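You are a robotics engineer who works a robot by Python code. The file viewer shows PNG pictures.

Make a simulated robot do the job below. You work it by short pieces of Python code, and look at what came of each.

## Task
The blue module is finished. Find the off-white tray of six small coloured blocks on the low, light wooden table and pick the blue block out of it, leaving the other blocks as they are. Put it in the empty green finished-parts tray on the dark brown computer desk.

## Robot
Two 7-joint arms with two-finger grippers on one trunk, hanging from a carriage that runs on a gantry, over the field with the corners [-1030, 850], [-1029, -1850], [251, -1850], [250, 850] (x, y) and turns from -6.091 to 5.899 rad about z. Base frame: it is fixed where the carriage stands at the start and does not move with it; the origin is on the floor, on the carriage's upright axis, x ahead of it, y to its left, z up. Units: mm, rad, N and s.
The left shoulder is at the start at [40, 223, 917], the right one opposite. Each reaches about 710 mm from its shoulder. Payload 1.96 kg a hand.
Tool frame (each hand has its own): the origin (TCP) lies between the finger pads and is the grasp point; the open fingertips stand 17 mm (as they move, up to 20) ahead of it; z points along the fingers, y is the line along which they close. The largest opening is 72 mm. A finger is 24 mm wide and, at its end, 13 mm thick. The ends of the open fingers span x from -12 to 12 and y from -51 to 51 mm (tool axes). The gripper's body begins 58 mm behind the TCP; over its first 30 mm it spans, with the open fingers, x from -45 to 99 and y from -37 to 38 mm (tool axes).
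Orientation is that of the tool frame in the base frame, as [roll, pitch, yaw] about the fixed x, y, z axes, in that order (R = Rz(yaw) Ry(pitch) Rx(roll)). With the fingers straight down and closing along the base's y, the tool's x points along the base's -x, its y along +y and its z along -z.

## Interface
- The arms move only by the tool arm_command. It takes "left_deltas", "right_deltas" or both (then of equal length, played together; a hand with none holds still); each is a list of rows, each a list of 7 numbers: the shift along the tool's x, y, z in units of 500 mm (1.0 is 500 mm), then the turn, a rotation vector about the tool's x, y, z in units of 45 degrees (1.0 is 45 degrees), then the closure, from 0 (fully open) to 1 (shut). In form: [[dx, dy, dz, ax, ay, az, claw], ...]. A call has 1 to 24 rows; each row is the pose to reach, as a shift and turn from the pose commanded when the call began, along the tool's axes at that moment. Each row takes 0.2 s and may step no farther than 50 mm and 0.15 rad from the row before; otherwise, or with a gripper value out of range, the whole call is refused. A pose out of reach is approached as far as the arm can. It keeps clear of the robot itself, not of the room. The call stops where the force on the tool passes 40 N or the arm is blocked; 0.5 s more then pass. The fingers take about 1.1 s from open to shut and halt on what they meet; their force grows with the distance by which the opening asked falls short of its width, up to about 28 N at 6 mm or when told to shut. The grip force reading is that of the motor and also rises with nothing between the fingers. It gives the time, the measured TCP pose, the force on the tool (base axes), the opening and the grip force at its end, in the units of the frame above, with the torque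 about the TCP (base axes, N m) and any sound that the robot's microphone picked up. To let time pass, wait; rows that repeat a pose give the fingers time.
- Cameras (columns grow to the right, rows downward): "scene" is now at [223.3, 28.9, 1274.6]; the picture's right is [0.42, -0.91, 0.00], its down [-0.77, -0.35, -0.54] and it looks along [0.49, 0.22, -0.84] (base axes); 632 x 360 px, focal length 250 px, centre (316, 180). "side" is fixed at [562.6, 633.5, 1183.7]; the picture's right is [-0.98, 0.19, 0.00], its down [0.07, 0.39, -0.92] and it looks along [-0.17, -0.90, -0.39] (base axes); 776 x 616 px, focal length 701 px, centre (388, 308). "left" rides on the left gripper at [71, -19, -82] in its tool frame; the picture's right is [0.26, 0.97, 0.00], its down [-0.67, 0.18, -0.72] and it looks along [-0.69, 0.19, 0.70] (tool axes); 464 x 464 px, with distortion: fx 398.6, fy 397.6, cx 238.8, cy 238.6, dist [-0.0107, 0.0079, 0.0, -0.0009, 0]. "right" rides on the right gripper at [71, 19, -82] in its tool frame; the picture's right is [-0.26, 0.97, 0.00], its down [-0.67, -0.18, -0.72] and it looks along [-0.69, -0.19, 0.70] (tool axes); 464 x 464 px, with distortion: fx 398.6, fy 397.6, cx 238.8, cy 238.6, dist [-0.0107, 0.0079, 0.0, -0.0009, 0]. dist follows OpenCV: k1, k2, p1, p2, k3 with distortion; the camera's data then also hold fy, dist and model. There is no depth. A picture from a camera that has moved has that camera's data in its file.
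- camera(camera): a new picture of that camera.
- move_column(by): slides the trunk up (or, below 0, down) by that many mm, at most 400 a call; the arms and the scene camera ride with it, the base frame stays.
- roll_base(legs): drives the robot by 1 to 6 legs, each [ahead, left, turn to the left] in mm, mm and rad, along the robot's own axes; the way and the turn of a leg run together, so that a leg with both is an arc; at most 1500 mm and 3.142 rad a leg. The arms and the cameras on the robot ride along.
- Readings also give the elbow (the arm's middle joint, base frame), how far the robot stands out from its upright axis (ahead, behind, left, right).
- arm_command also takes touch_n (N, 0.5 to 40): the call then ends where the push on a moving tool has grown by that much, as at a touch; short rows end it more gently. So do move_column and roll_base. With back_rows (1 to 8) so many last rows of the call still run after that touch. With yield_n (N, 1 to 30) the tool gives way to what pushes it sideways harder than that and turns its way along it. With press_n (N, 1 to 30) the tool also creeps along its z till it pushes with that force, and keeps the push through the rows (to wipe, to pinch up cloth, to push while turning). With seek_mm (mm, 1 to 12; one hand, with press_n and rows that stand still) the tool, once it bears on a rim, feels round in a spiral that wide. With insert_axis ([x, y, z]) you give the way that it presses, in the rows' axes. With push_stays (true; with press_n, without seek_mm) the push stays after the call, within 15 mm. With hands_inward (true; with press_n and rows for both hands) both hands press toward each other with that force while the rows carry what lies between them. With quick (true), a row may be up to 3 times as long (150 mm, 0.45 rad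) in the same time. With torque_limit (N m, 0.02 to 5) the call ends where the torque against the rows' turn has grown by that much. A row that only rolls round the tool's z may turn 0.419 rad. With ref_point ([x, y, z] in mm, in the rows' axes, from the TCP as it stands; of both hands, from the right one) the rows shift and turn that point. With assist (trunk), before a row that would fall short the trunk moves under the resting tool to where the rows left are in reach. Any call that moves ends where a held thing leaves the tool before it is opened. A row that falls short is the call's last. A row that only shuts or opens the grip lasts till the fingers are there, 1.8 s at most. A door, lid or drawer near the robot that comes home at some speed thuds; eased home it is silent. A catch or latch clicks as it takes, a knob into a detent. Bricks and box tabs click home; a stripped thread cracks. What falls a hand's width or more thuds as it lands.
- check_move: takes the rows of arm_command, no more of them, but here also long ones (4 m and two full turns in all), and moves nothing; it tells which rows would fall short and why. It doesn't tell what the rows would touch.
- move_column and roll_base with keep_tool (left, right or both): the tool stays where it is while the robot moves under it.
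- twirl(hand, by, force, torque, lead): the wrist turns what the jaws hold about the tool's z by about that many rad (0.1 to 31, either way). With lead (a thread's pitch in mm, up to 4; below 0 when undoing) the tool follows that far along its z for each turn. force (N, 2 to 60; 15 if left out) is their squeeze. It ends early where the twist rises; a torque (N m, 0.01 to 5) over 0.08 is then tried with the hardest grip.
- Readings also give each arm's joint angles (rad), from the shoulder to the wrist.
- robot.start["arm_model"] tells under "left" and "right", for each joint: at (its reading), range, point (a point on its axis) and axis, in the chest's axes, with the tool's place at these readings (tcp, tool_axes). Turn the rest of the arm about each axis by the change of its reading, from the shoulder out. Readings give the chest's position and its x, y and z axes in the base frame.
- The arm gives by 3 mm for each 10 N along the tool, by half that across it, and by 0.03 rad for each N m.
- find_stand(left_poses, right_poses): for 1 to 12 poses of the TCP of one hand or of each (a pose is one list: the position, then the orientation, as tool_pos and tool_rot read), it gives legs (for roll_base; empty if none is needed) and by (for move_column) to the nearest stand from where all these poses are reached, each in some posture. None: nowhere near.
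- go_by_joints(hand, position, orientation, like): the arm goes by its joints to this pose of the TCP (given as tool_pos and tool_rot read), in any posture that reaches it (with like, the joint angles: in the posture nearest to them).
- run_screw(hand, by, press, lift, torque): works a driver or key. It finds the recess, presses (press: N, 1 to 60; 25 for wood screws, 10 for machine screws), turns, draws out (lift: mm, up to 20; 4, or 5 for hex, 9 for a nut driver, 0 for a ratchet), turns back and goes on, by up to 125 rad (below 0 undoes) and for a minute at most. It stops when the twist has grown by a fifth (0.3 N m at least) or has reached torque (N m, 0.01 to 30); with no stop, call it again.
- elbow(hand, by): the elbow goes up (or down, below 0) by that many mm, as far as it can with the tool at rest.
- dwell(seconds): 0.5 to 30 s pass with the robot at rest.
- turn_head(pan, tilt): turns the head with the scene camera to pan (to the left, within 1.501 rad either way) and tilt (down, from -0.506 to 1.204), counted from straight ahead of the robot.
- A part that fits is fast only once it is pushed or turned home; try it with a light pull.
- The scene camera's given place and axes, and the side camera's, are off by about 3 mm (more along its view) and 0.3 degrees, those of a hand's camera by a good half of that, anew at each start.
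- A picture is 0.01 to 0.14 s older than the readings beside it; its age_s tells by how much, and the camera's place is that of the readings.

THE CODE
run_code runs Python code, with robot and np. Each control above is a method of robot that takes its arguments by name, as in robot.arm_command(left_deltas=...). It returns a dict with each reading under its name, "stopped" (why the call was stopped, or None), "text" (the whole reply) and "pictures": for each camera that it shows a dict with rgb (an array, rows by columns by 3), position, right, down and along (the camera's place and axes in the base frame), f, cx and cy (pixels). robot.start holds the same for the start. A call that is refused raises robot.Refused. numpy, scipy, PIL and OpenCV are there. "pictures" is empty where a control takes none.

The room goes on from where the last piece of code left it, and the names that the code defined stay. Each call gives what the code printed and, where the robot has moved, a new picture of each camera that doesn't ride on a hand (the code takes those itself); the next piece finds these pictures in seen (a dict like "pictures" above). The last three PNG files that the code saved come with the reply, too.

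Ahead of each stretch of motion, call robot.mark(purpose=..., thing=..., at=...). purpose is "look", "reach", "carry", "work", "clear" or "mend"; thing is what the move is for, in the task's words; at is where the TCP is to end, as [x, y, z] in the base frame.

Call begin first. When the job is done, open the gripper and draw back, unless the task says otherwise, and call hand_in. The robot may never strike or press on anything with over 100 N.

Request:
begin()

```text
The code runs in /workdir/runs/start0.
time: 0.0
left_tool_pos: [383.7, 226.4, 931.3]
left_tool_rot: [-3.14, 0.0, -3.14]
left_ft_force: [-0.2, 0.0, 0.4]
left_moment: [-0.03, 0.0, -0.01]
left_gripper_width: 72.2
left_grasp_force: 0.0
left_joint angles: [2.951, 0.005, -0.007, 1.712, 0.01, -1.239, -0.017]
left_elbow: [117.8, 226.3, 1167.0]
right_tool_pos: [394.3, -157.7, 878.3]
right_tool_rot: [3.141, 0.0, 3.141]
right_ft_force: [0.5, -0.5, 0.4]
right_moment: [0.02, -0.02, -0.03]
right_gripper_width: 71.7
right_grasp_force: 0.1
right_joint angles: [2.81, 0.024, 0.293, 1.751, 0.244, -1.066, 0.056]
right_elbow: [150.3, -221.4, 1152.5]
trunk travel left (down, up): [-400.0, 440.0]
robot x, y, heading: [0.3, -0.4, 0.0]
stands out: [439.0, 94.0, 278.0, 277.0]
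chest position: [-0.1, 0.7, 916.5]
chest axes: [[1.0, 0.0, 0.0], [0.0, 1.0, 0.0], [0.0, 0.0, 1.0]]
head pan, tilt: [0.428, 1.002]
at 0 s; pictures: scene, side
```

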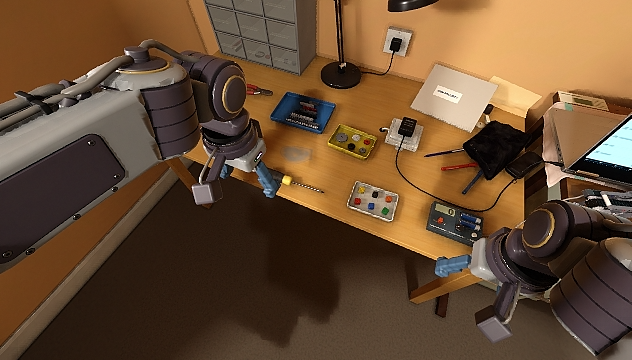

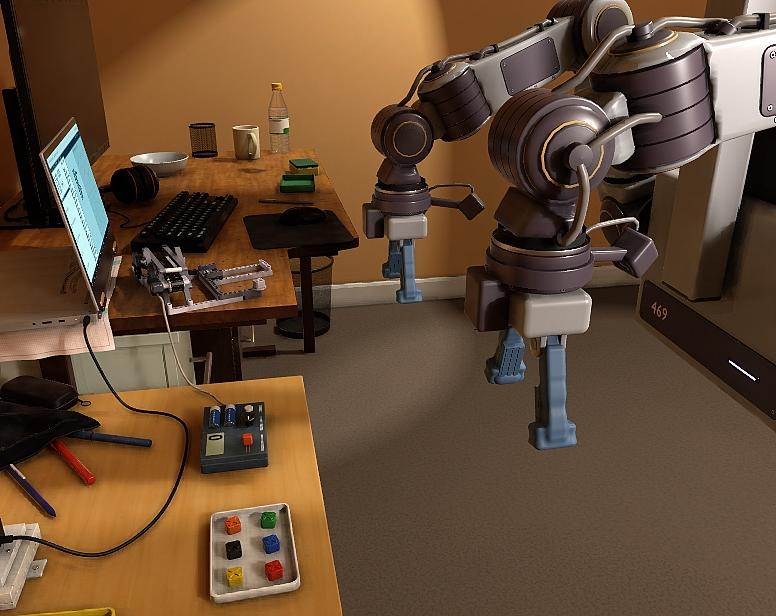

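```python
import numpy as np
from PIL import Image
print(robot.start.keys())
for k,v in robot.start['pictures'].items():
    print(k,{a:(b if a!='rgb' else b.shape) for a,b in v.items()})
print(robot.start['arm_model'])
def crop(p,box,s,name):
    im=Image.fromarray(p['rgb']).crop(box)
    im=im.resize((im.width*s,im.height*s),Image.LANCZOS); im.save(name)
P0=robot.start['pictures']
crop(P0['scene'],(330,165,420,235),10,'a.png')
crop(P0['side'],(190,485,320,615),7,'b.png')
crop(P0['side'],(220,110,380,260),6,'c.png')
```

```text
dict_keys(['stopped', 'text', 'time', 'left_tool_pos', 'left_tool_rot', 'left_ft_force', 'left_moment', 'left_gripper_width', 'left_grasp_force', 'left_joint angles', 'left_elbow', 'right_tool_pos', 'right_tool_rot', 'right_ft_force', 'right_moment', 'right_gripper_width', 'right_grasp_force', 'right_joint angles', 'right_elbow', 'trunk travel left (down, up)', 'robot x, y, heading', 'stands out', 'chest position', 'chest axes', 'head pan, tilt', 'pictures', 'arm_model'])
scene {'position': array([ 223.3,   28.9, 1274.6]), 'right': array([ 0.4152, -0.9097,  0.    ]), 'down': array([-0.7665, -0.3498, -0.5387]), 'along': array([ 0.49  ,  0.2236, -0.8425]), 'f': 250.0, 'cx': 316.0, 'cy': 180.0, 'age_s': 0.031, 'rgb': (360, 632, 3)}
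right {'position': array([ 323.5, -138.4,  959.4]), 'right': array([2.625e-01, 9.650e-01, 3.000e-04]), 'down': array([ 0.6742, -0.1836,  0.7153]), 'along': array([ 0.6903, -0.1875, -0.6988]), 'f': 398.6, 'cx': 238.8, 'cy': 238.6, 'fy': 397.6, 'dist': array([-0.0107,  0.0079,  0.    , -0.0009,  0.    ]), 'model': 'radial', 'age_s': 0.049, 'rgb': (464, 464, 3)}
left {'position': array([ 313.6,  206.4, 1012.8]), 'right': array([-0.2619,  0.9651,  0.0013]), 'down': array([0.6751, 0.1822, 0.7148]), 'along': array([ 0.6896,  0.1881, -0.6993]), 'f': 398.6, 'cx': 238.8, 'cy': 238.6, 'fy': 397.6, 'dist': array([-0.0107,  0.0079,  0.    , -0.0009,  0.    ]), 'model': 'radial', 'age_s': 0.028, 'rgb': (464, 464, 3)}
side {'position': array([ 562.6,  633.5, 1183.7]), 'right': array([-0.9821,  0.1885,  0.    ]), 'down': array([ 0.0739,  0.3852, -0.9199]), 'along': array([-0.1734, -0.9034, -0.3922]), 'f': 701.1, 'cx': 388.0, 'cy': 308.0, 'age_s': 0.081, 'rgb': (616, 776, 3)}
{'left': {'at': [2.95118, 0.00506, -0.00663, 1.71234, 0.01117, -1.23883, -0.01798], 'range': [[-1.15192, 2.96706], [-0.40143, 2.56563], [-2.56563, 2.56563], [0.03491, 2.51327], [-1.46608, 1.46608], [-2.00713, 2.00713], [-3.00197, 3.00197]], 'point': [[40.0, 157.9, 0.0], [40.0, 222.7, 0.0], [54.8, 223.1, 76.8], [116.6, 224.2, 250.6], [318.5, 225.5, 210.4], [384.1, 226.7, 187.8], [384.1, 226.7, 132.8]], 'axis': [[0.0, -1.0, 0.0], [-0.9819, 0.0, 0.1893], [-0.1893, -0.005, -0.9819], [-0.0074, 1.0, -0.0037], [0.3258, 0.0059, 0.9454], [0.0181, -0.9998, 0.0], [0.0, 0.0, 1.0]], 'slides': [False, False, False, False, False, False, False], 'tcp': [384.1, 226.7, 14.8], 'tool_axes': [[-1.0, 0.0, 0.0], [0.0, 1.0, 0.0], [0.0, 0.0, -1.0]]}, 'right': {'at': [2.80981, 0.02461, 0.29391, 1.74969, 0.24417, -1.06727, 0.05672], 'range':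 [[-1.15192, 2.96706], [-0.40143, 2.56563], [-2.56563, 2.56563], [0.03491, 2.51327], [-1.46608, 1.46608], [-2.00713, 2.00713], [-3.00197, 3.00197]], 'point': [[40.0, -157.9, 0.0], [40.0, -222.7, 0.0], [65.5, -224.6, 73.9], [150.0, -221.0, 237.9], [333.7, -161.2, 166.6], [394.4, -157.8, 133.1], [394.4, -157.8, 78.1]], 'axis': [[0.0, -1.0, 0.0], [0.9455, 0.0, -0.3257], [0.3256, -0.0245, 0.9452], [-0.2663, 0.9568, 0.1166], [-0.4818, -0.0274, -0.8758], [0.0566, -0.9984, 0.0001], [0.0, -0.0001, -1.0]], 'slides': [False, False, False, False, False, False, False], 'tcp': [394.4, -157.8, -39.9], 'tool_axes': [[-1.0, 0.0, 0.0], [0.0, 1.0, -0.0001], [0.0, -0.0001, -1.0]]}}
at 0 s; pictures: a.png, b.png, c.png
```

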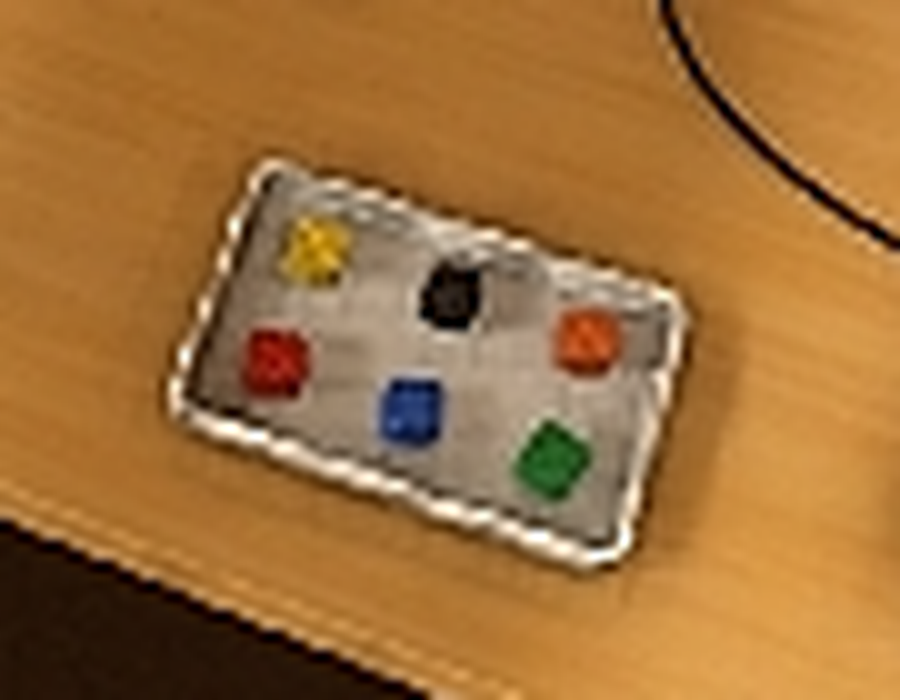

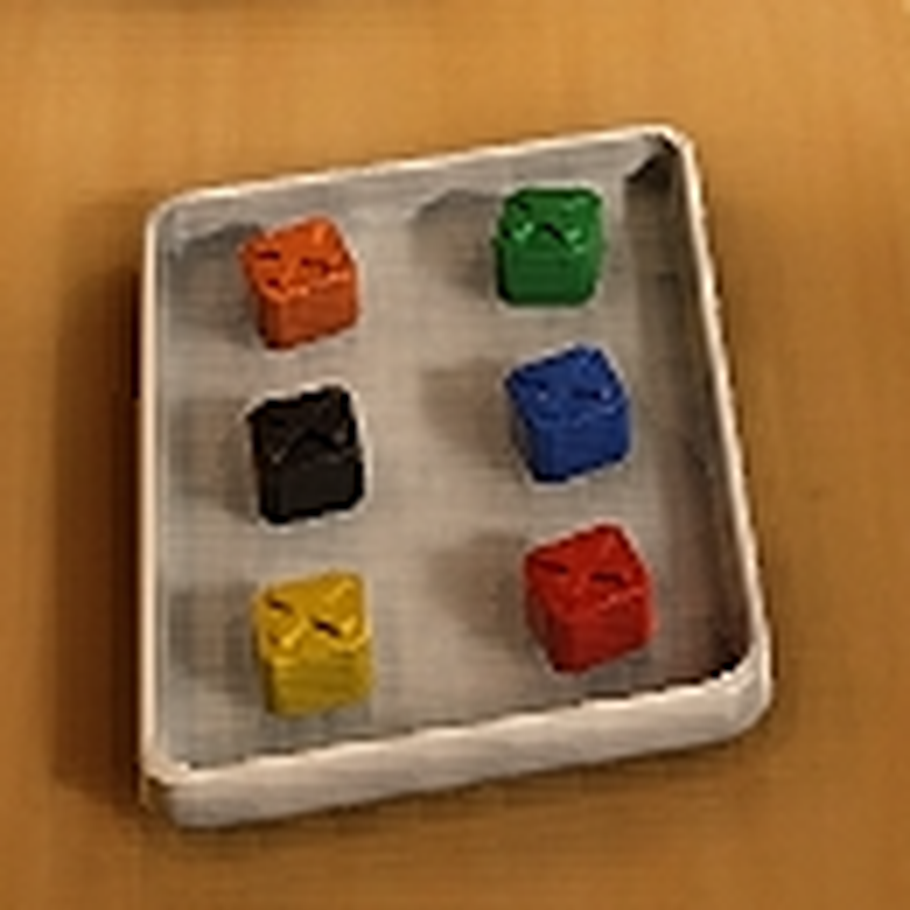

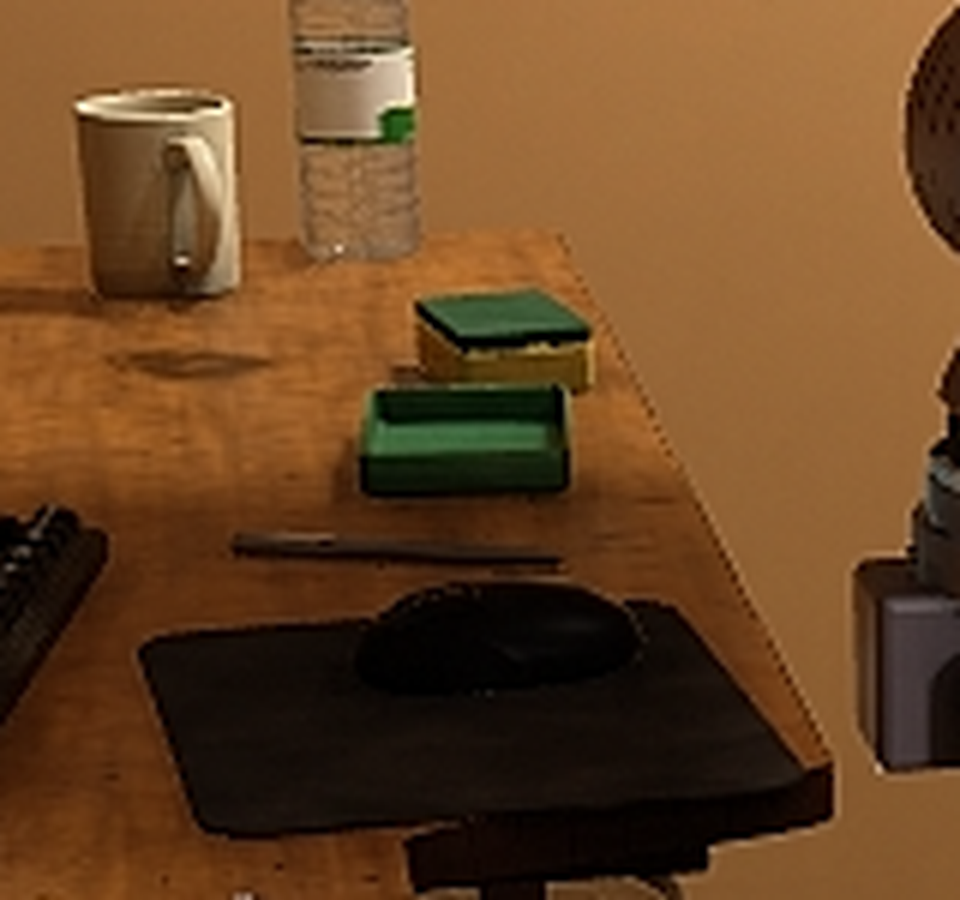

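```python
import cv2
def ray(p,u,v):
    if 'dist' in p:
        K=np.array([[p['f'],0,p['cx']],[0,p['fy'],p['cy']],[0,0,1]])
        x,y=cv2.undistortPoints(np.array([[[u,v]]],float),K,np.array(p['dist'],float)).ravel()
    else:
        x=(u-p['cx'])/p['f']; y=(v-p['cy'])/p['f']
    d=np.array(p['along'])+x*np.array(p['right'])+y*np.array(p['down'])
    return np.array(p['position'],float),d/np.linalg.norm(d)
def tri(rays):
    A=np.zeros((3,3));b=np.zeros(3)
    for o,d in rays:
        M=np.eye(3)-np.outer(d,d);A+=M;b+=M@o
    X=np.linalg.solve(A,b)
    return X,[np.linalg.norm(np.cross(X-o,d)) for o,d in rays]
def onz(p,u,v,z):
    o,d=ray(p,u,v);return o+d*(z-o[2])/d[2]
def proj(p,X):
    X=np.array(X,float)-p['position'];z=X@p['along'];x=X@p['right']/z;y=X@p['down']/z
    if 'dist' in p:
        k1,k2,p1,p2,k3=p['dist'];r2=x*x+y*y;c=1+k1*r2+k2*r2*r2
        x,y=x*c+2*p1*x*y+p2*(r2+2*x*x),y*c+p1*(r2+2*y*y)+2*p2*x*y
    return np.array([p['cx']+p['f']*x,p['cy']+p.get('fy',p['f'])*y])
np.set_printoptions(precision=2,suppress=True)
sc={'yellow':(317,250),'black':(452,296),'orange':(587,342),'red':(276,362),'blue':(411,411),'green':(553,461),
    'c_ny':(170,412),'c_fy':(265,155),'c_fo':(690,298),'c_ng':(620,568)}
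sd={'orange':(300,280),'green':(550,246),'black':(307,453),'blue':(567,413),'yellow':(313,641),'red':(589,598),
    'c_ny':(765,665),'c_fy':(148,785),'c_fo':(150,205),'c_ng':(680,125)}
B={}
for k in sc:
    X,e=tri([ray(P0['scene'],330+sc[k][0]/10,165+sc[k][1]/10),ray(P0['side'],190+sd[k][0]/7,485+sd[k][1]/7)])
    B[k]=X;print(k,X,np.array(e))
Image.fromarray(P0['left']['rgb']).resize((928,928)).save('a.png')
Image.fromarray(P0['right']['rgb']).resize((928,928)).save('b.png')
crop(P0['scene'],(0,0,632,360),2,'c.png')
```

```text
yellow [612.27  60.14 647.63] [0.55 0.55]
black [613.71  19.98 647.49] [0.35 0.35]
orange [615.01 -19.36 648.17] [0.52 0.52]
red [572.38  58.84 647.6 ] [0.28 0.28]
blue [573.78  19.28 647.78] [0.68 0.68]
green [575.24 -20.98 647.47] [0.44 0.44]
c_ny [546.36  79.77 648.86] [2. 2.]
c_fy [635.21  84.89 649.31] [0.02 0.02]
c_fo [639.83 -41.97 649.17] [0.08 0.08]
c_ng [552.24 -46.4  648.03] [0.98 0.98]
at 0 s; pictures: a.png, b.png, c.png
```

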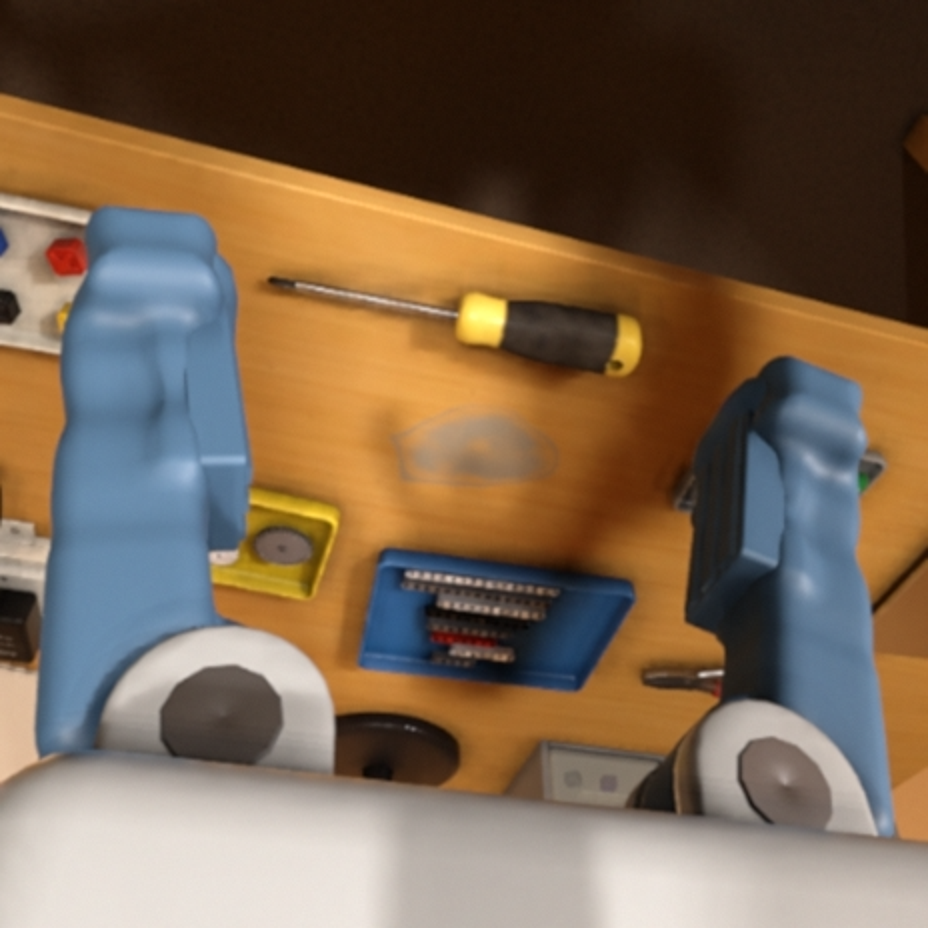

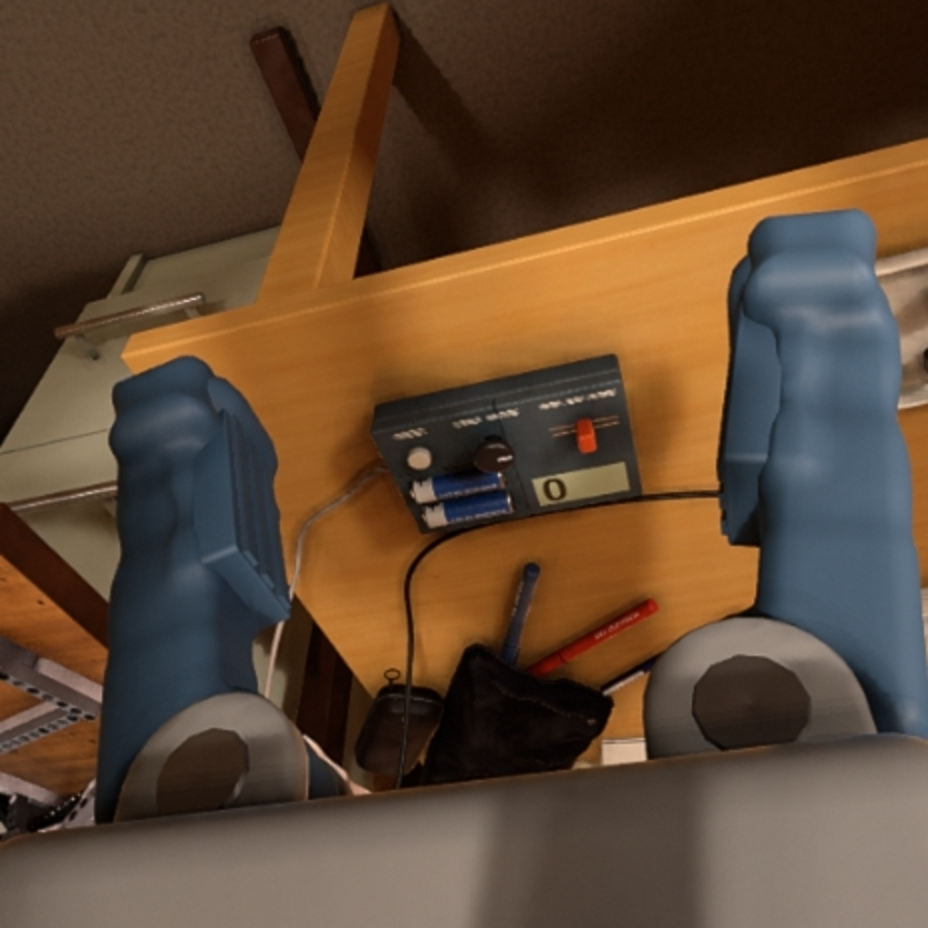

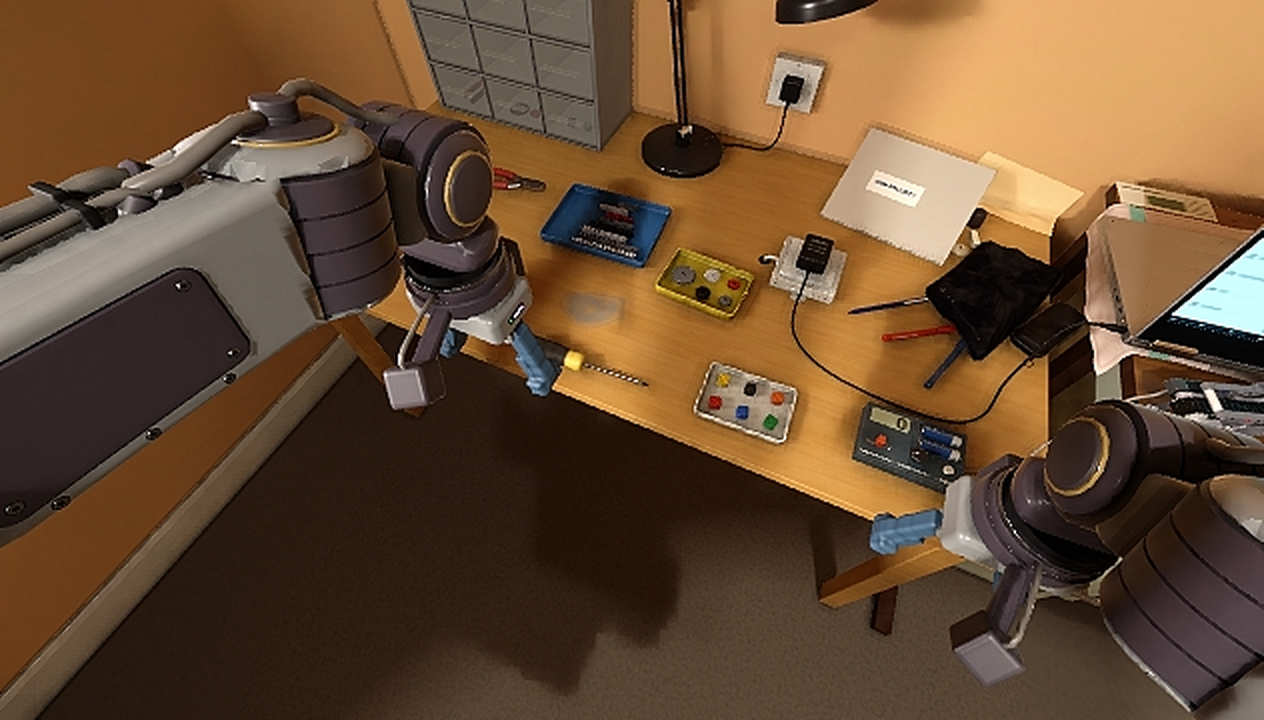

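```python
def projN(p,X):
    X=X-np.array(p['position']);z=X@p['along'];x=X@p['right']/z;y=X@p['down']/z
    if 'dist' in p:
        k1,k2,p1,p2,k3=p['dist'];r2=x*x+y*y;c=1+k1*r2+k2*r2*r2
        x,y=x*c+2*p1*x*y+p2*(r2+2*x*x),y*c+p1*(r2+2*y*y)+2*p2*x*y
    return p['cx']+p['f']*x,p['cy']+p.get('fy',p['f'])*y
def rect(p,c,z,half=80,s=6,name=None,grid=10):
    n=int(2*half*s);i=np.arange(n)
    X=c[0]+half-(i[:,None]+.5)/s+0*i[None,:];Y=c[1]+half-(i[None,:]+.5)/s+0*i[:,None]
    u,v=projN(p,np.dstack([X,Y,np.full_like(X,z)]))
    im=cv2.remap(p['rgb'],(u-.5).astype('f4'),(v-.5).astype('f4'),cv2.INTER_CUBIC)
    im=np.ascontiguousarray(im)
    if grid:
        for x in np.arange(np.ceil((c[0]-half)/grid)*grid,c[0]+half,grid):
            r=int((c[0]+half-x)*s);cv2.putText(im,str(int(x)),(2,r+4),0,.4,(255,255,255),1)
            for y in np.arange(np.ceil((c[1]-half)/grid)*grid,c[1]+half,grid):
                cv2.circle(im,(int((c[1]+half-y)*s),r),1,(0,255,255),-1)
        for y in np.arange(np.ceil((c[1]-half)/grid)*grid,c[1]+half,grid):
            cv2.putText(im,str(int(y)),(int((c[1]+half-y)*s)-10,12),0,.4,(255,255,255),1)
    if name: Image.fromarray(im).save(name)
    return im
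rect(P0['side'],(590,20),655,name='a.png');rect(P0['scene'],(590,20),655,name='b.png')
for yaw in (0,0.35):
    print(robot.find_stand(right_poses=[[574,19,662,np.pi,0,np.pi+yaw],[574,19,760,np.pi,0,np.pi+yaw]])['text'])
for z in (740,760,780): print(z,onz(P0['side'],297,185,z),onz(P0['side'],358,237,z-10),onz(P0['side'],297,304,z-10))
print('table corner',tri([ray(P0['side'],303,376),ray(P0['right'],62,173)]))
```

```text
legs: [[150.0, 75.0, 0.0]]
by: 0.0
legs: [[150.0, 75.0, 0.0]]
by: 0.0
740 [  449.39 -1280.07   740.  ] [ 351.93 -808.54  730.  ] [ 508.26 -457.    730.  ]
760 [  454.49 -1193.82   760.  ] [ 361.21 -744.97  750.  ] [ 510.65 -408.93  750.  ]
780 [  459.6  -1107.56   780.  ] [ 370.5 -681.4  770. ] [ 513.05 -360.86  770.  ]
table corner (array([ 507.78, -370.73,  637.87]), [np.float64(2.2663208039799896), np.float64(2.266320803979965)])
at 0 s; pictures: scene, side, a.png, b.png
```

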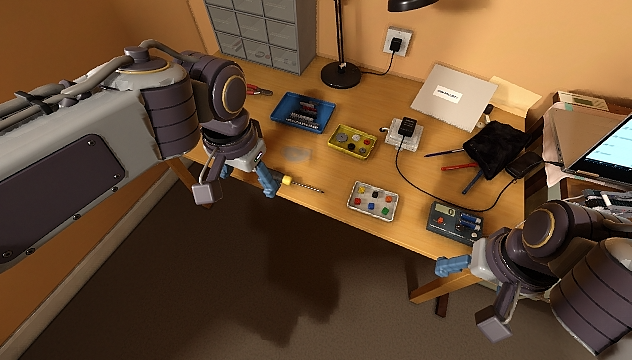

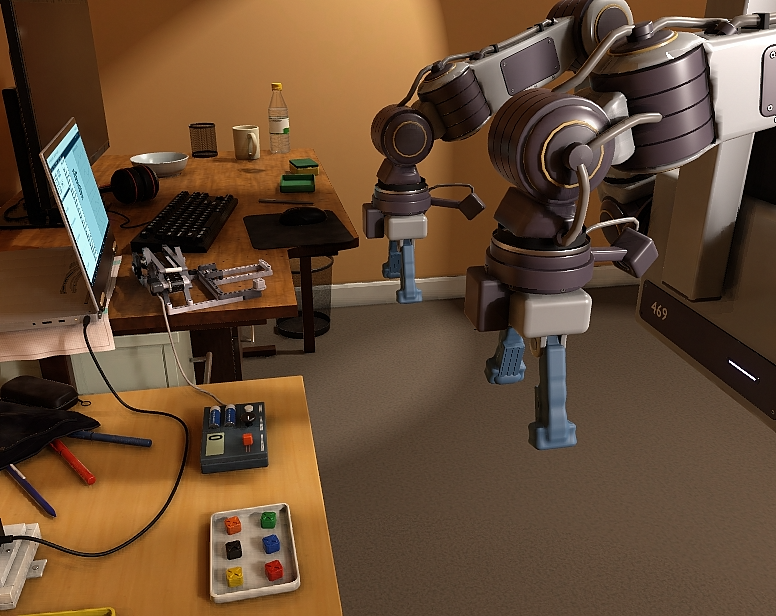

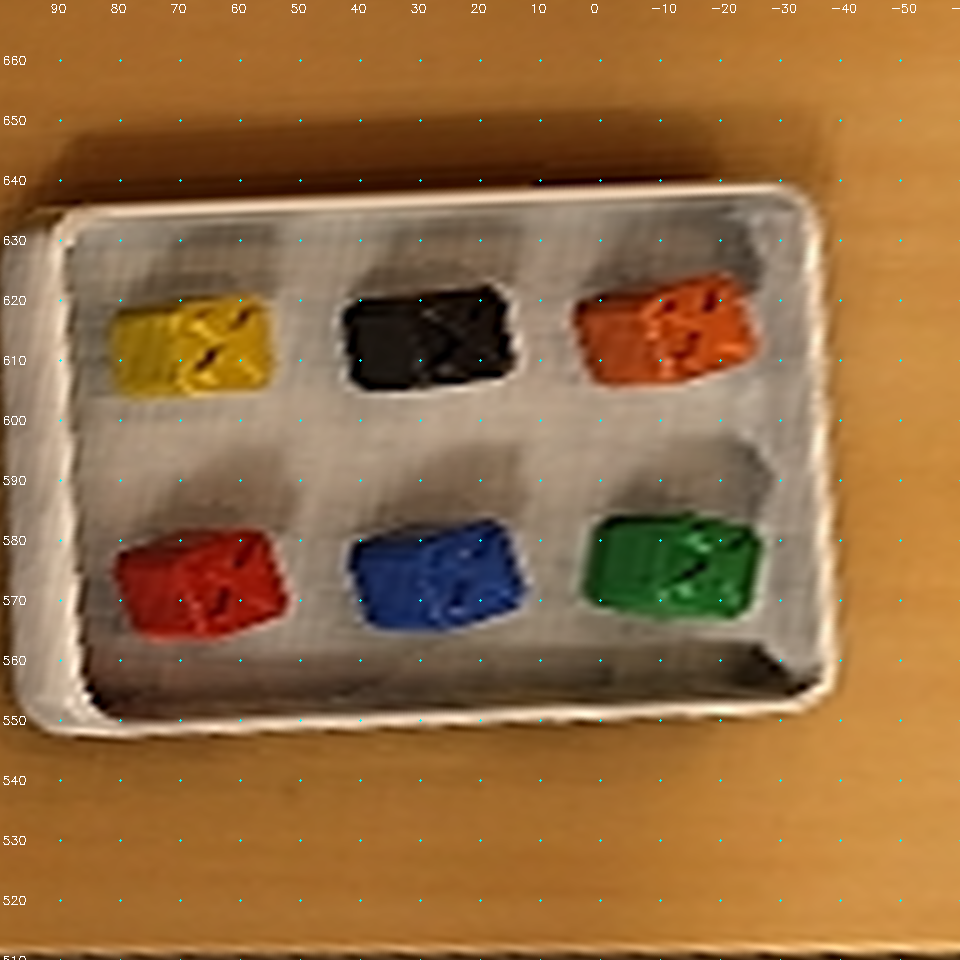

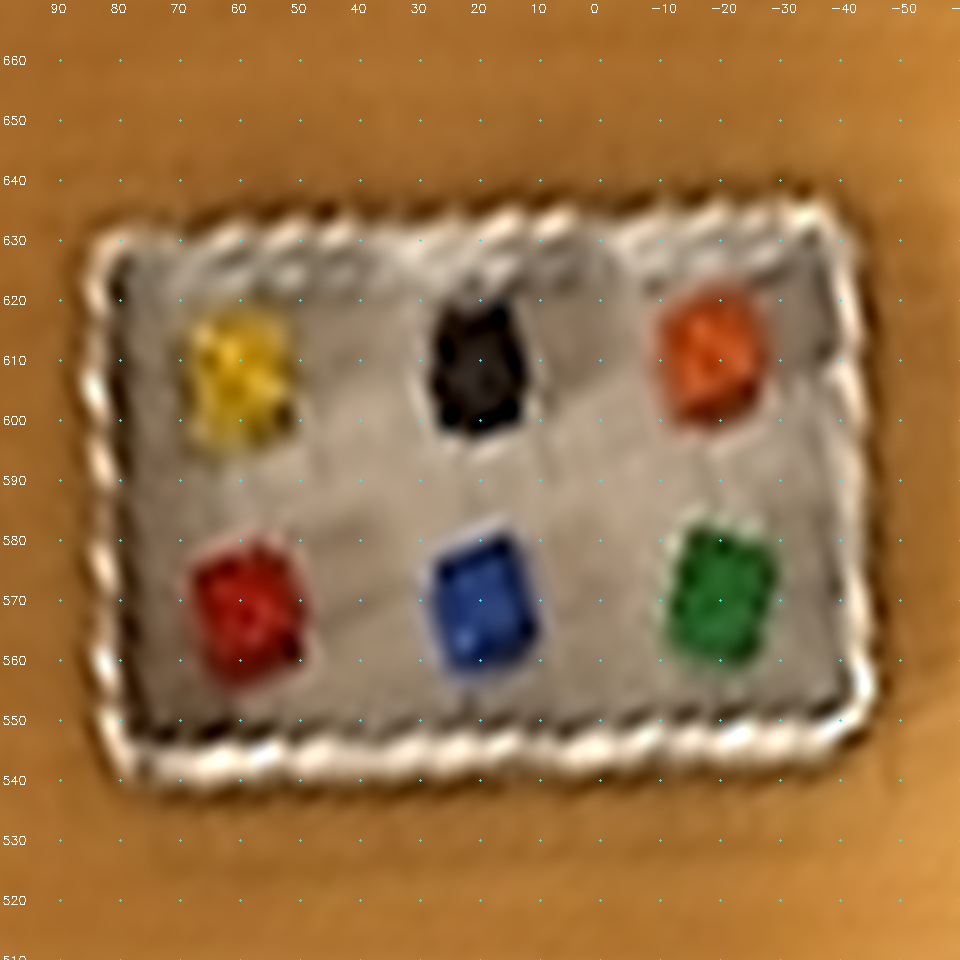

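```python
from scipy.spatial.transform import Rotation as Rot, Slerp
def Rm(rpy): return Rot.from_euler('xyz',rpy)
def down(yaw): return Rm([np.pi,0,np.pi+yaw])
def rows_for(st,hand,pts,rots,claws):
    p0=np.array(st[hand+'_tool_pos']);R0=Rm(st[hand+'_tool_rot']);out=[]
    for p,R,c in zip(pts,rots,claws):
        d=R0.inv().apply(np.array(p)-p0)/500;a=(R0.inv()*R).as_rotvec()/(np.pi/4)
        out.append([float(x) for x in (*d,*a,c)])
    return out
def ease(n):
    t=np.arange(1,n+1)/n;return t*t*(3-2*t)
def path(st,hand,p1,R1,c0,c1,n,ctrl=None):
    p0=np.array(st[hand+'_tool_pos']);R0=Rm(st[hand+'_tool_rot']);s=ease(n);p1=np.array(p1,float)
    if ctrl is None: pts=[p0+(p1-p0)*t for t in s]
    else: pts=[(1-t)**2*p0+2*t*(1-t)*np.array(ctrl,float)+t*t*p1 for t in s]
    sl=Slerp([0,1],Rot.concatenate([R0,R1]))
    return rows_for(st,hand,pts,[sl(min(t,1)) for t in s],[c0+(c1-c0)*t for t in s])
robot.mark(purpose='reach',thing='blue block',at=[574,19.5,715])
st=robot.roll_base(legs=[[150,75,0]]);print(st['text'])
rows=path(st,'right',[574,19.5,715],down(0.32),0,0.62,9,ctrl=[574,19.5,830])
chk=robot.check_move(right_deltas=rows);print(chk['text'])
```

```text
time: 1.9
left_tool_pos: [534.2, 299.9, 931.6]
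left_tool_rot: [-3.14, 0.0, -3.14]
left_ft_force: [0.4, 0.0, -0.6]
left_moment: [0.01, 0.0, 0.0]
left_gripper_width: 72.2
left_grasp_force: 0.1
left_joint angles: [2.951, 0.005, -0.007, 1.712, 0.01, -1.239, -0.017]
left_elbow: [267.4, 296.3, 1167.9]
right_tool_pos: [544.6, -83.8, 877.3]
right_tool_rot: [3.141, 0.0, 3.14]
right_ft_force: [0.0, -0.8, -0.5]
right_moment: [0.01, 0.0, 0.04]
right_gripper_width: 71.7
right_grasp_force: 0.1
right_joint angles: [2.81, 0.024, 0.293, 1.751, 0.244, -1.068, 0.056]
right_elbow: [296.3, -148.4, 1155.7]
trunk travel left (down, up): [-400.0, 440.0]
robot x, y, heading: [151.5, 73.0, 0.0]
stands out: [439.0, 94.0, 278.0, 277.0]
chest position: [149.1, 72.7, 916.8]
chest axes: [[1.0, -0.0009, -0.0002], [0.0009, 1.0, -0.0001], [0.0002, 0.0001, 1.0]]
head pan, tilt: [0.428, 1.002]
every row is in reach
at 2 s; pictures: scene, side
```

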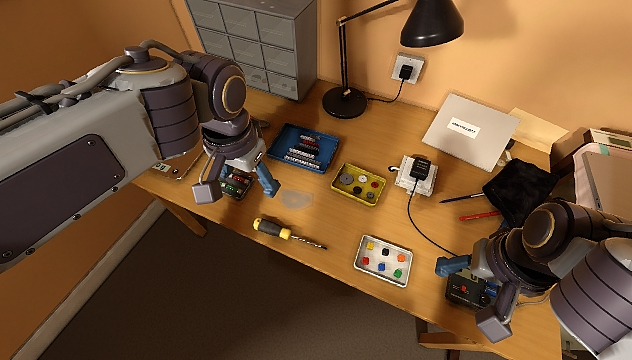

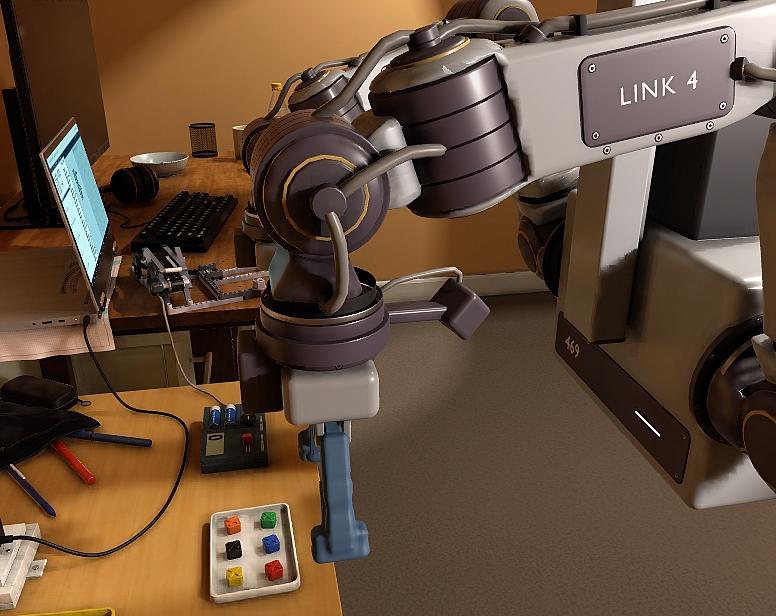

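```python
P1=dict(seen)
st=robot.arm_command(right_deltas=rows);print(st['text'])
H1=robot.camera(camera='right')['pictures']['right']
crop(H1,(0,0,464,464),2,'a.png')
rect(H1,(580,20),653,half=60,s=8,name='b.png')
```

```text
time: 4.4
left_tool_pos: [533.4, 300.2, 930.9]
left_tool_rot: [-3.14, 0.0, -3.14]
left_ft_force: [0.1, 1.1, -1.2]
left_moment: [-0.04, -0.01, 0.02]
left_gripper_width: 72.2
left_grasp_force: 0.0
left_joint angles: [2.951, 0.005, -0.007, 1.712, 0.01, -1.239, -0.017]
left_elbow: [268.4, 298.4, 1169.1]
right_tool_pos: [574.3, 20.2, 714.4]
right_tool_rot: [3.141, 0.0, -2.82]
right_ft_force: [0.8, -1.0, 0.8]
right_moment: [-0.04, -0.02, 0.0]
right_gripper_width: 32.1
right_grasp_force: 0.0
right_joint angles: [2.316, -0.248, 0.375, 1.545, 0.155, -0.744, 0.005]
right_elbow: [391.3, -75.7, 1065.9]
right joints allow a turn about the tool's z of: [3.665, -1.047]
trunk travel left (down, up): [-400.0, 440.0]
robot x, y, heading: [151.9, 73.2, 0.0]
stands out: [472.0, 94.0, 278.0, 285.0]
chest position: [149.5, 74.8, 916.8]
chest axes: [[1.0, -0.0009, 0.0], [0.0009, 1.0, 0.0], [0.0, 0.0, 1.0]]
head pan, tilt: [0.428, 1.002]
at 4 s; pictures: scene, side, a.png, b.png
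```

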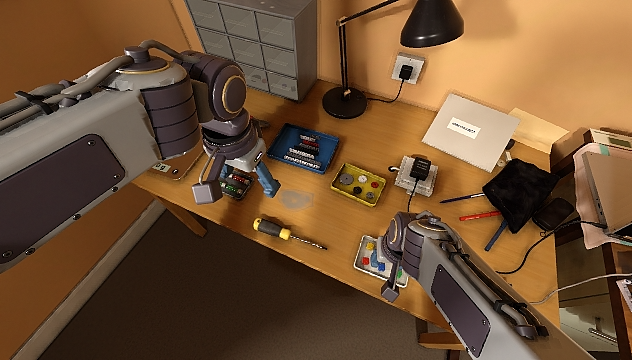

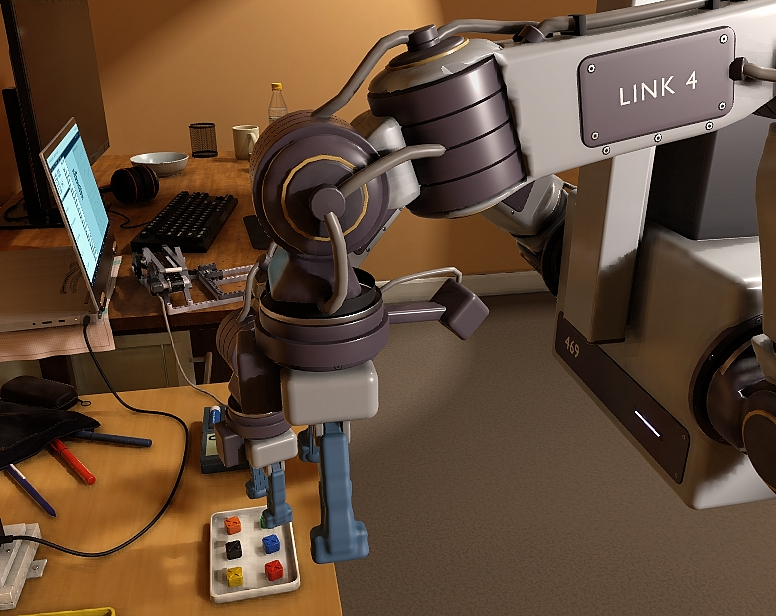

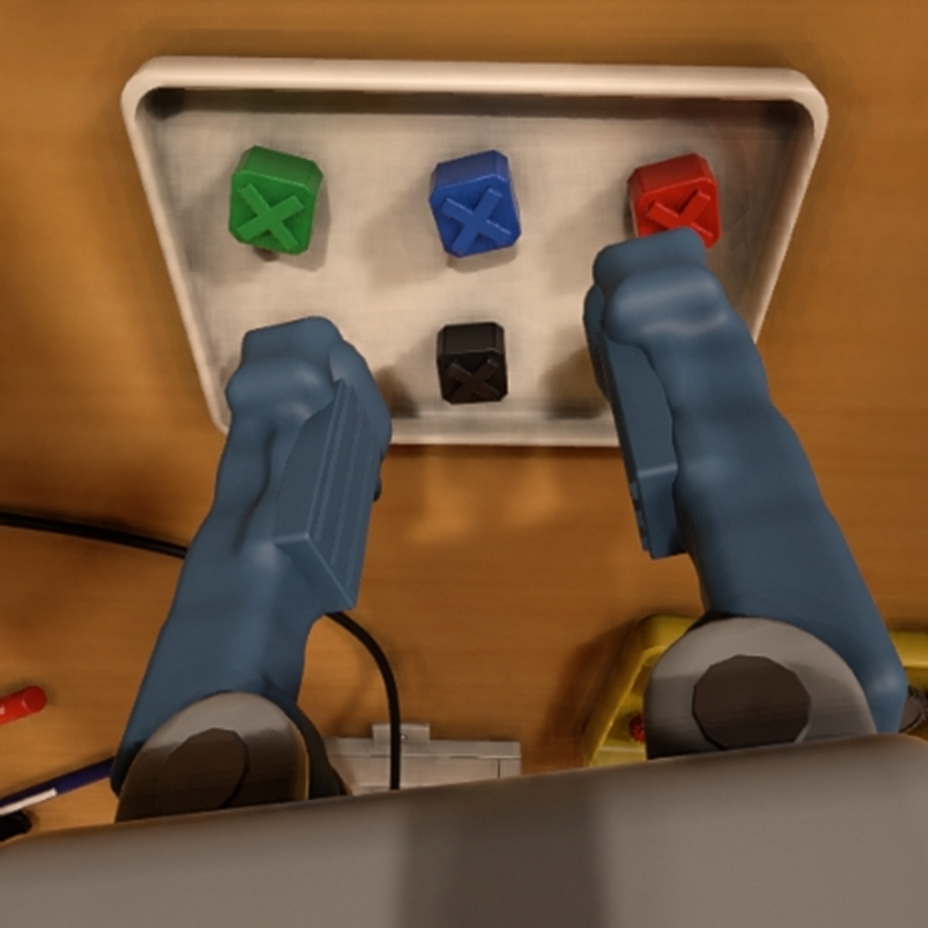

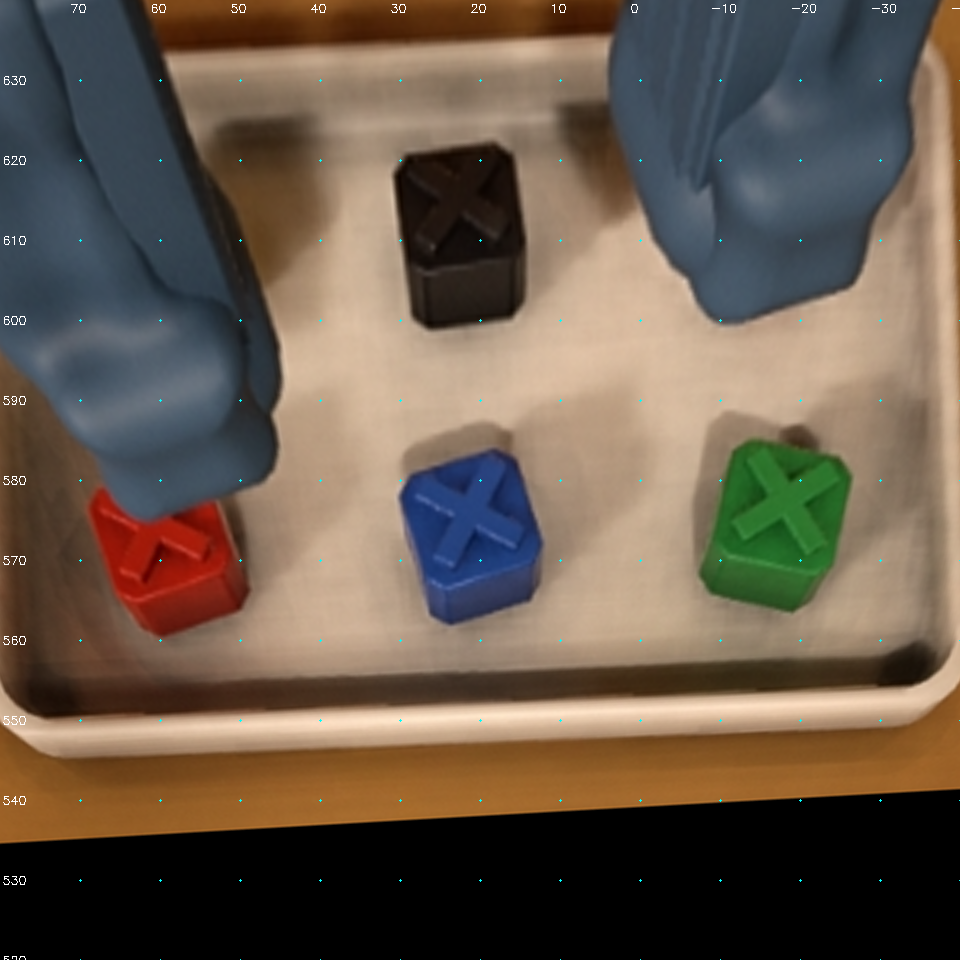

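```python
p0=np.array(st['right_tool_pos']);R0=Rm(st['right_tool_rot'])
def on_tool_x(p,u,v,x,p0=p0,R0=R0):
    o,d=ray(p,u,v);o=R0.inv().apply(o-p0);d=R0.inv().apply(d);return o+d*(x-o[0])/d[0]
for n,(u,v) in {'L tip outer':(243,335),'L tip inner':(328,320),'R tip inner':(597,255),'R tip outer':(700,232),'Lpad low':(340,383),'Lpad up':(308,540),'Rpad low':(606,338),'Rpad up':(640,468),'Lbulge':(227,385),'Rbulge':(730,310)}.items():
    print(n,[on_tool_x(H1,u/2,v/2,x) for x in (12,9,7)])
for k,h,s in (('blue',(477,220),(565,383)),('green',(272,218),(550,222)),('black',(473,379),(305,424))):
    X,e=tri([ray(H1,h[0]/2,h[1]/2),ray(P0['side'],190+s[0]/7,485+s[1]/7)]);print(k,X,np.array(e))
crop(H1,(100,60,400,320),4,'a.png')
crop(seen['side'],(215,440,315,560),8,'b.png')
```

```text
L tip outer [array([ 12.  , -31.61,  17.27]), array([  9.  , -34.31,  22.33]), array([  7. , -36.1,  25.7])]
L tip inner [array([ 12.  , -17.79,  15.86]), array([  9.  , -19.77,  20.84]), array([  7.  , -21.09,  24.17])]
R tip inner [array([12.  , 21.37, 16.24]), array([ 9.  , 21.41, 21.24]), array([ 7.  , 21.44, 24.58])]
R tip outer [array([12.  , 35.06, 15.93]), array([ 9.  , 35.81, 20.92]), array([ 7.  , 36.31, 24.25])]
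Lpad low [array([ 12.  , -13.87,   0.13]), array([  9.  , -15.65,   4.31]), array([  7.  , -16.83,   7.09])]
Lpad up [array([ 12.  , -14.06, -26.34]), array([  9.  , -15.84, -23.53]), array([  7.  , -17.03, -21.65])]
Rpad low [array([12.  , 20.48, -2.52]), array([ 9.  , 20.48,  1.52]), array([ 7.  , 20.47,  4.21])]
Rpad up [array([ 12.  ,  21.39, -24.76]), array([  9.  ,  21.43, -21.87]), array([  7.  ,  21.45, -19.94])]
Lbulge [array([ 12.  , -31.34,   5.39]), array([  9.  , -34.01,   9.83]), array([  7. , -35.8,  12.8])]
Rbulge [array([12.  , 35.  , -2.28]), array([ 9.  , 35.74,  1.77]), array([ 7.  , 36.24,  4.47])]
blue [574.15  21.31 655.9 ] [0.07 0.07]
green [575.39 -16.88 656.18] [0.26 0.26]
black [613.29  22.37 655.06] [0.45 0.45]
at 4 s; pictures: a.png, b.png
```

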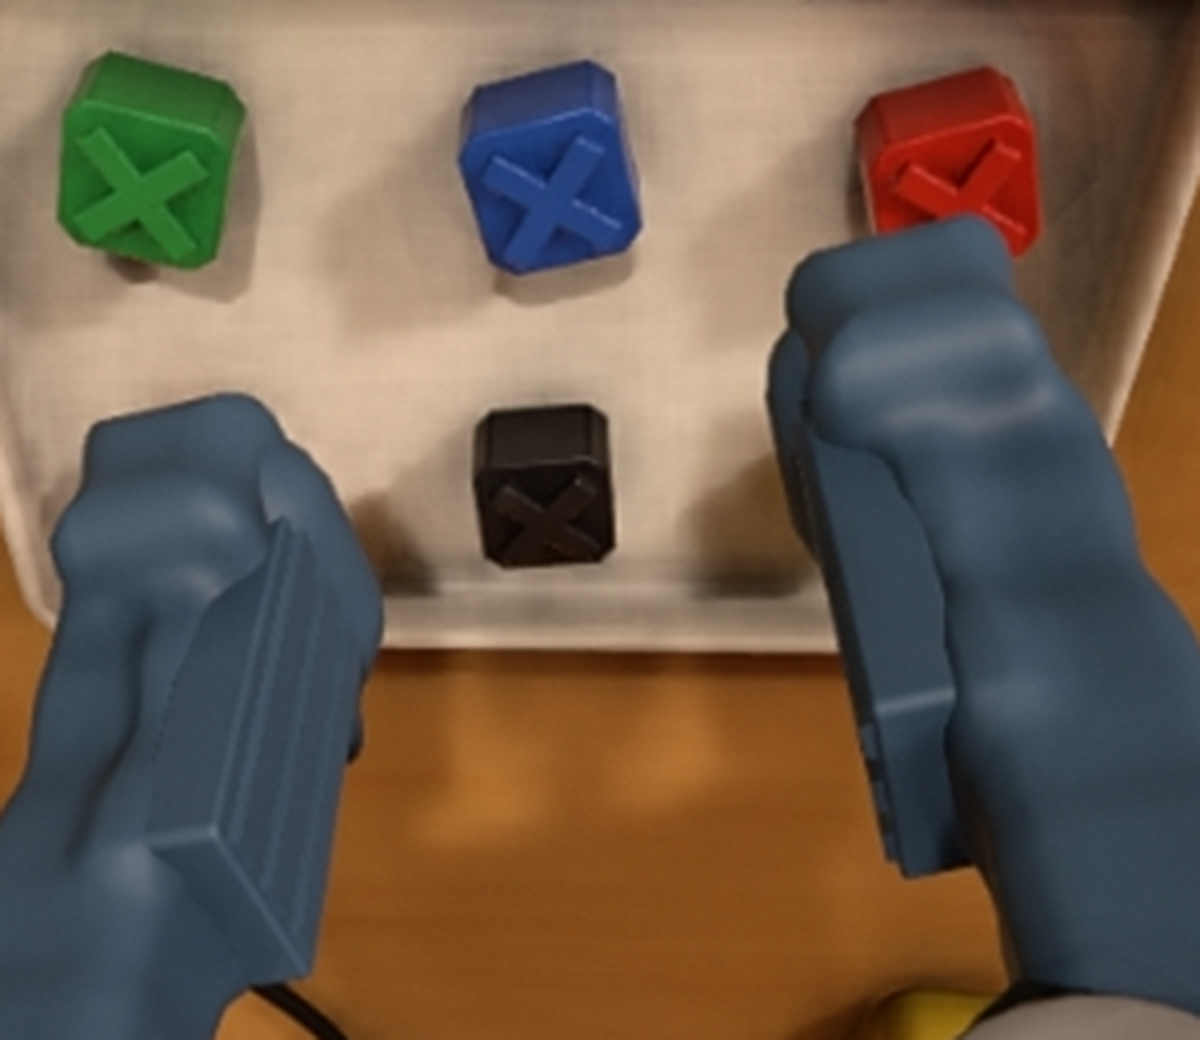

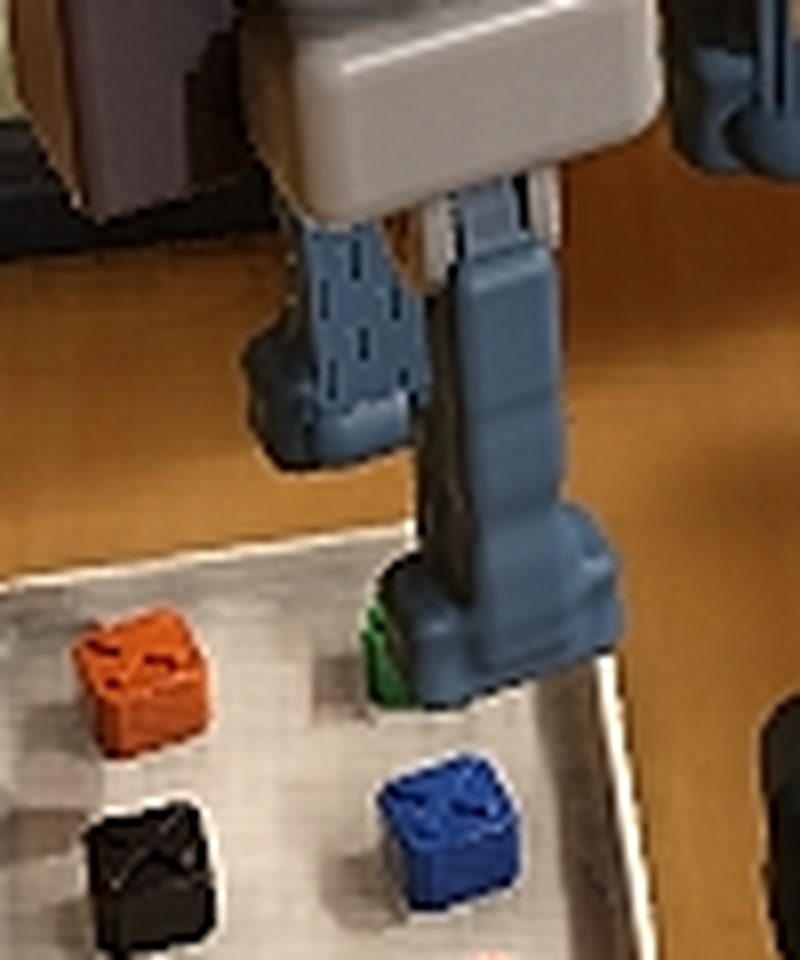

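```python
s0=robot.start;pp=np.array(s0['right_tool_pos']);RR=Rm(s0['right_tool_rot'])
for n,(u,v) in {'L tip outer':(112,390),'L tip inner':(205,360),'R tip inner':(752,228),'R tip outer':(873,220),'Lpad up':(240,548),'Rpad up':(725,458),'Ldisc':(195,775),'Rdisc':(750,703)}.items():
    print(n,[on_tool_x(P0['right'],u/2,v/2,x,pp,RR) for x in (12,9,7)])
def overlay(H,st,name,box=(100,60,400,320),s=4,extra=[]):
    p0=np.array(st['right_tool_pos']);R0=Rm(st['right_tool_rot'])
    im=np.array(Image.fromarray(H['rgb']).crop(box).resize(((box[2]-box[0])*s,(box[3]-box[1])*s),Image.LANCZOS))
    for poly,col in extra:
        q=np.array([(proj(H,X)-box[:2])*s for X in poly]).astype(np.int32);cv2.polylines(im,[q],True,col,1,cv2.LINE_AA)
    Image.fromarray(im).save(name)
def foot(c,yaw,z,y0,y1,w=12):
    a=np.array([np.cos(yaw),np.sin(yaw),0]);b=np.array([-np.sin(yaw),np.cos(yaw),0]);c=np.array([c[0],c[1],z])
    return [[c+a*i+b*j*sg for i,j in ((-w,y0),(w,y0),(w,y1),(-w,y1))] for sg in (1,-1)]
overlay(H1,st,'a.png',extra=[(f,(255,255,0)) for f in foot((575.5,21.3),0.32,653,10.5,27)]+[(f,(0,255,255)) for f in foot((575.5,21.3),0.32,642,10.5,27)])
```

```text
L tip outer [array([ 12.  , -53.04,  11.02]), array([  9.  , -56.73,  15.72]), array([  7.  , -59.19,  18.85])]
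L tip inner [array([ 12.  , -38.25,  13.24]), array([  9.  , -41.19,  18.05]), array([  7.  , -43.15,  21.26])]
R tip inner [array([12.  , 40.31, 14.37]), array([ 9.  , 41.38, 19.24]), array([ 7.  , 42.09, 22.49])]
R tip outer [array([12.  , 53.76,  9.87]), array([ 9.  , 55.51, 14.51]), array([ 7.  , 56.68, 17.61])]
Lpad up [array([ 12.  , -23.68, -25.56]), array([  9.  , -25.87, -22.73]), array([  7.  , -27.34, -20.84])]
Rpad up [array([ 12.  ,  28.41, -25.35]), array([  9.  ,  28.88, -22.51]), array([  7.  ,  29.19, -20.61])]
Ldisc [array([ 12.  , -22.09, -51.34]), array([  9.  , -24.2 , -49.82]), array([  7.  , -25.61, -48.81])]
Rdisc [array([ 12.  ,  24.83, -51.13]), array([  9.  ,  25.11, -49.61]), array([  7.  ,  25.29, -48.59])]
at 4 s; pictures: a.png
```

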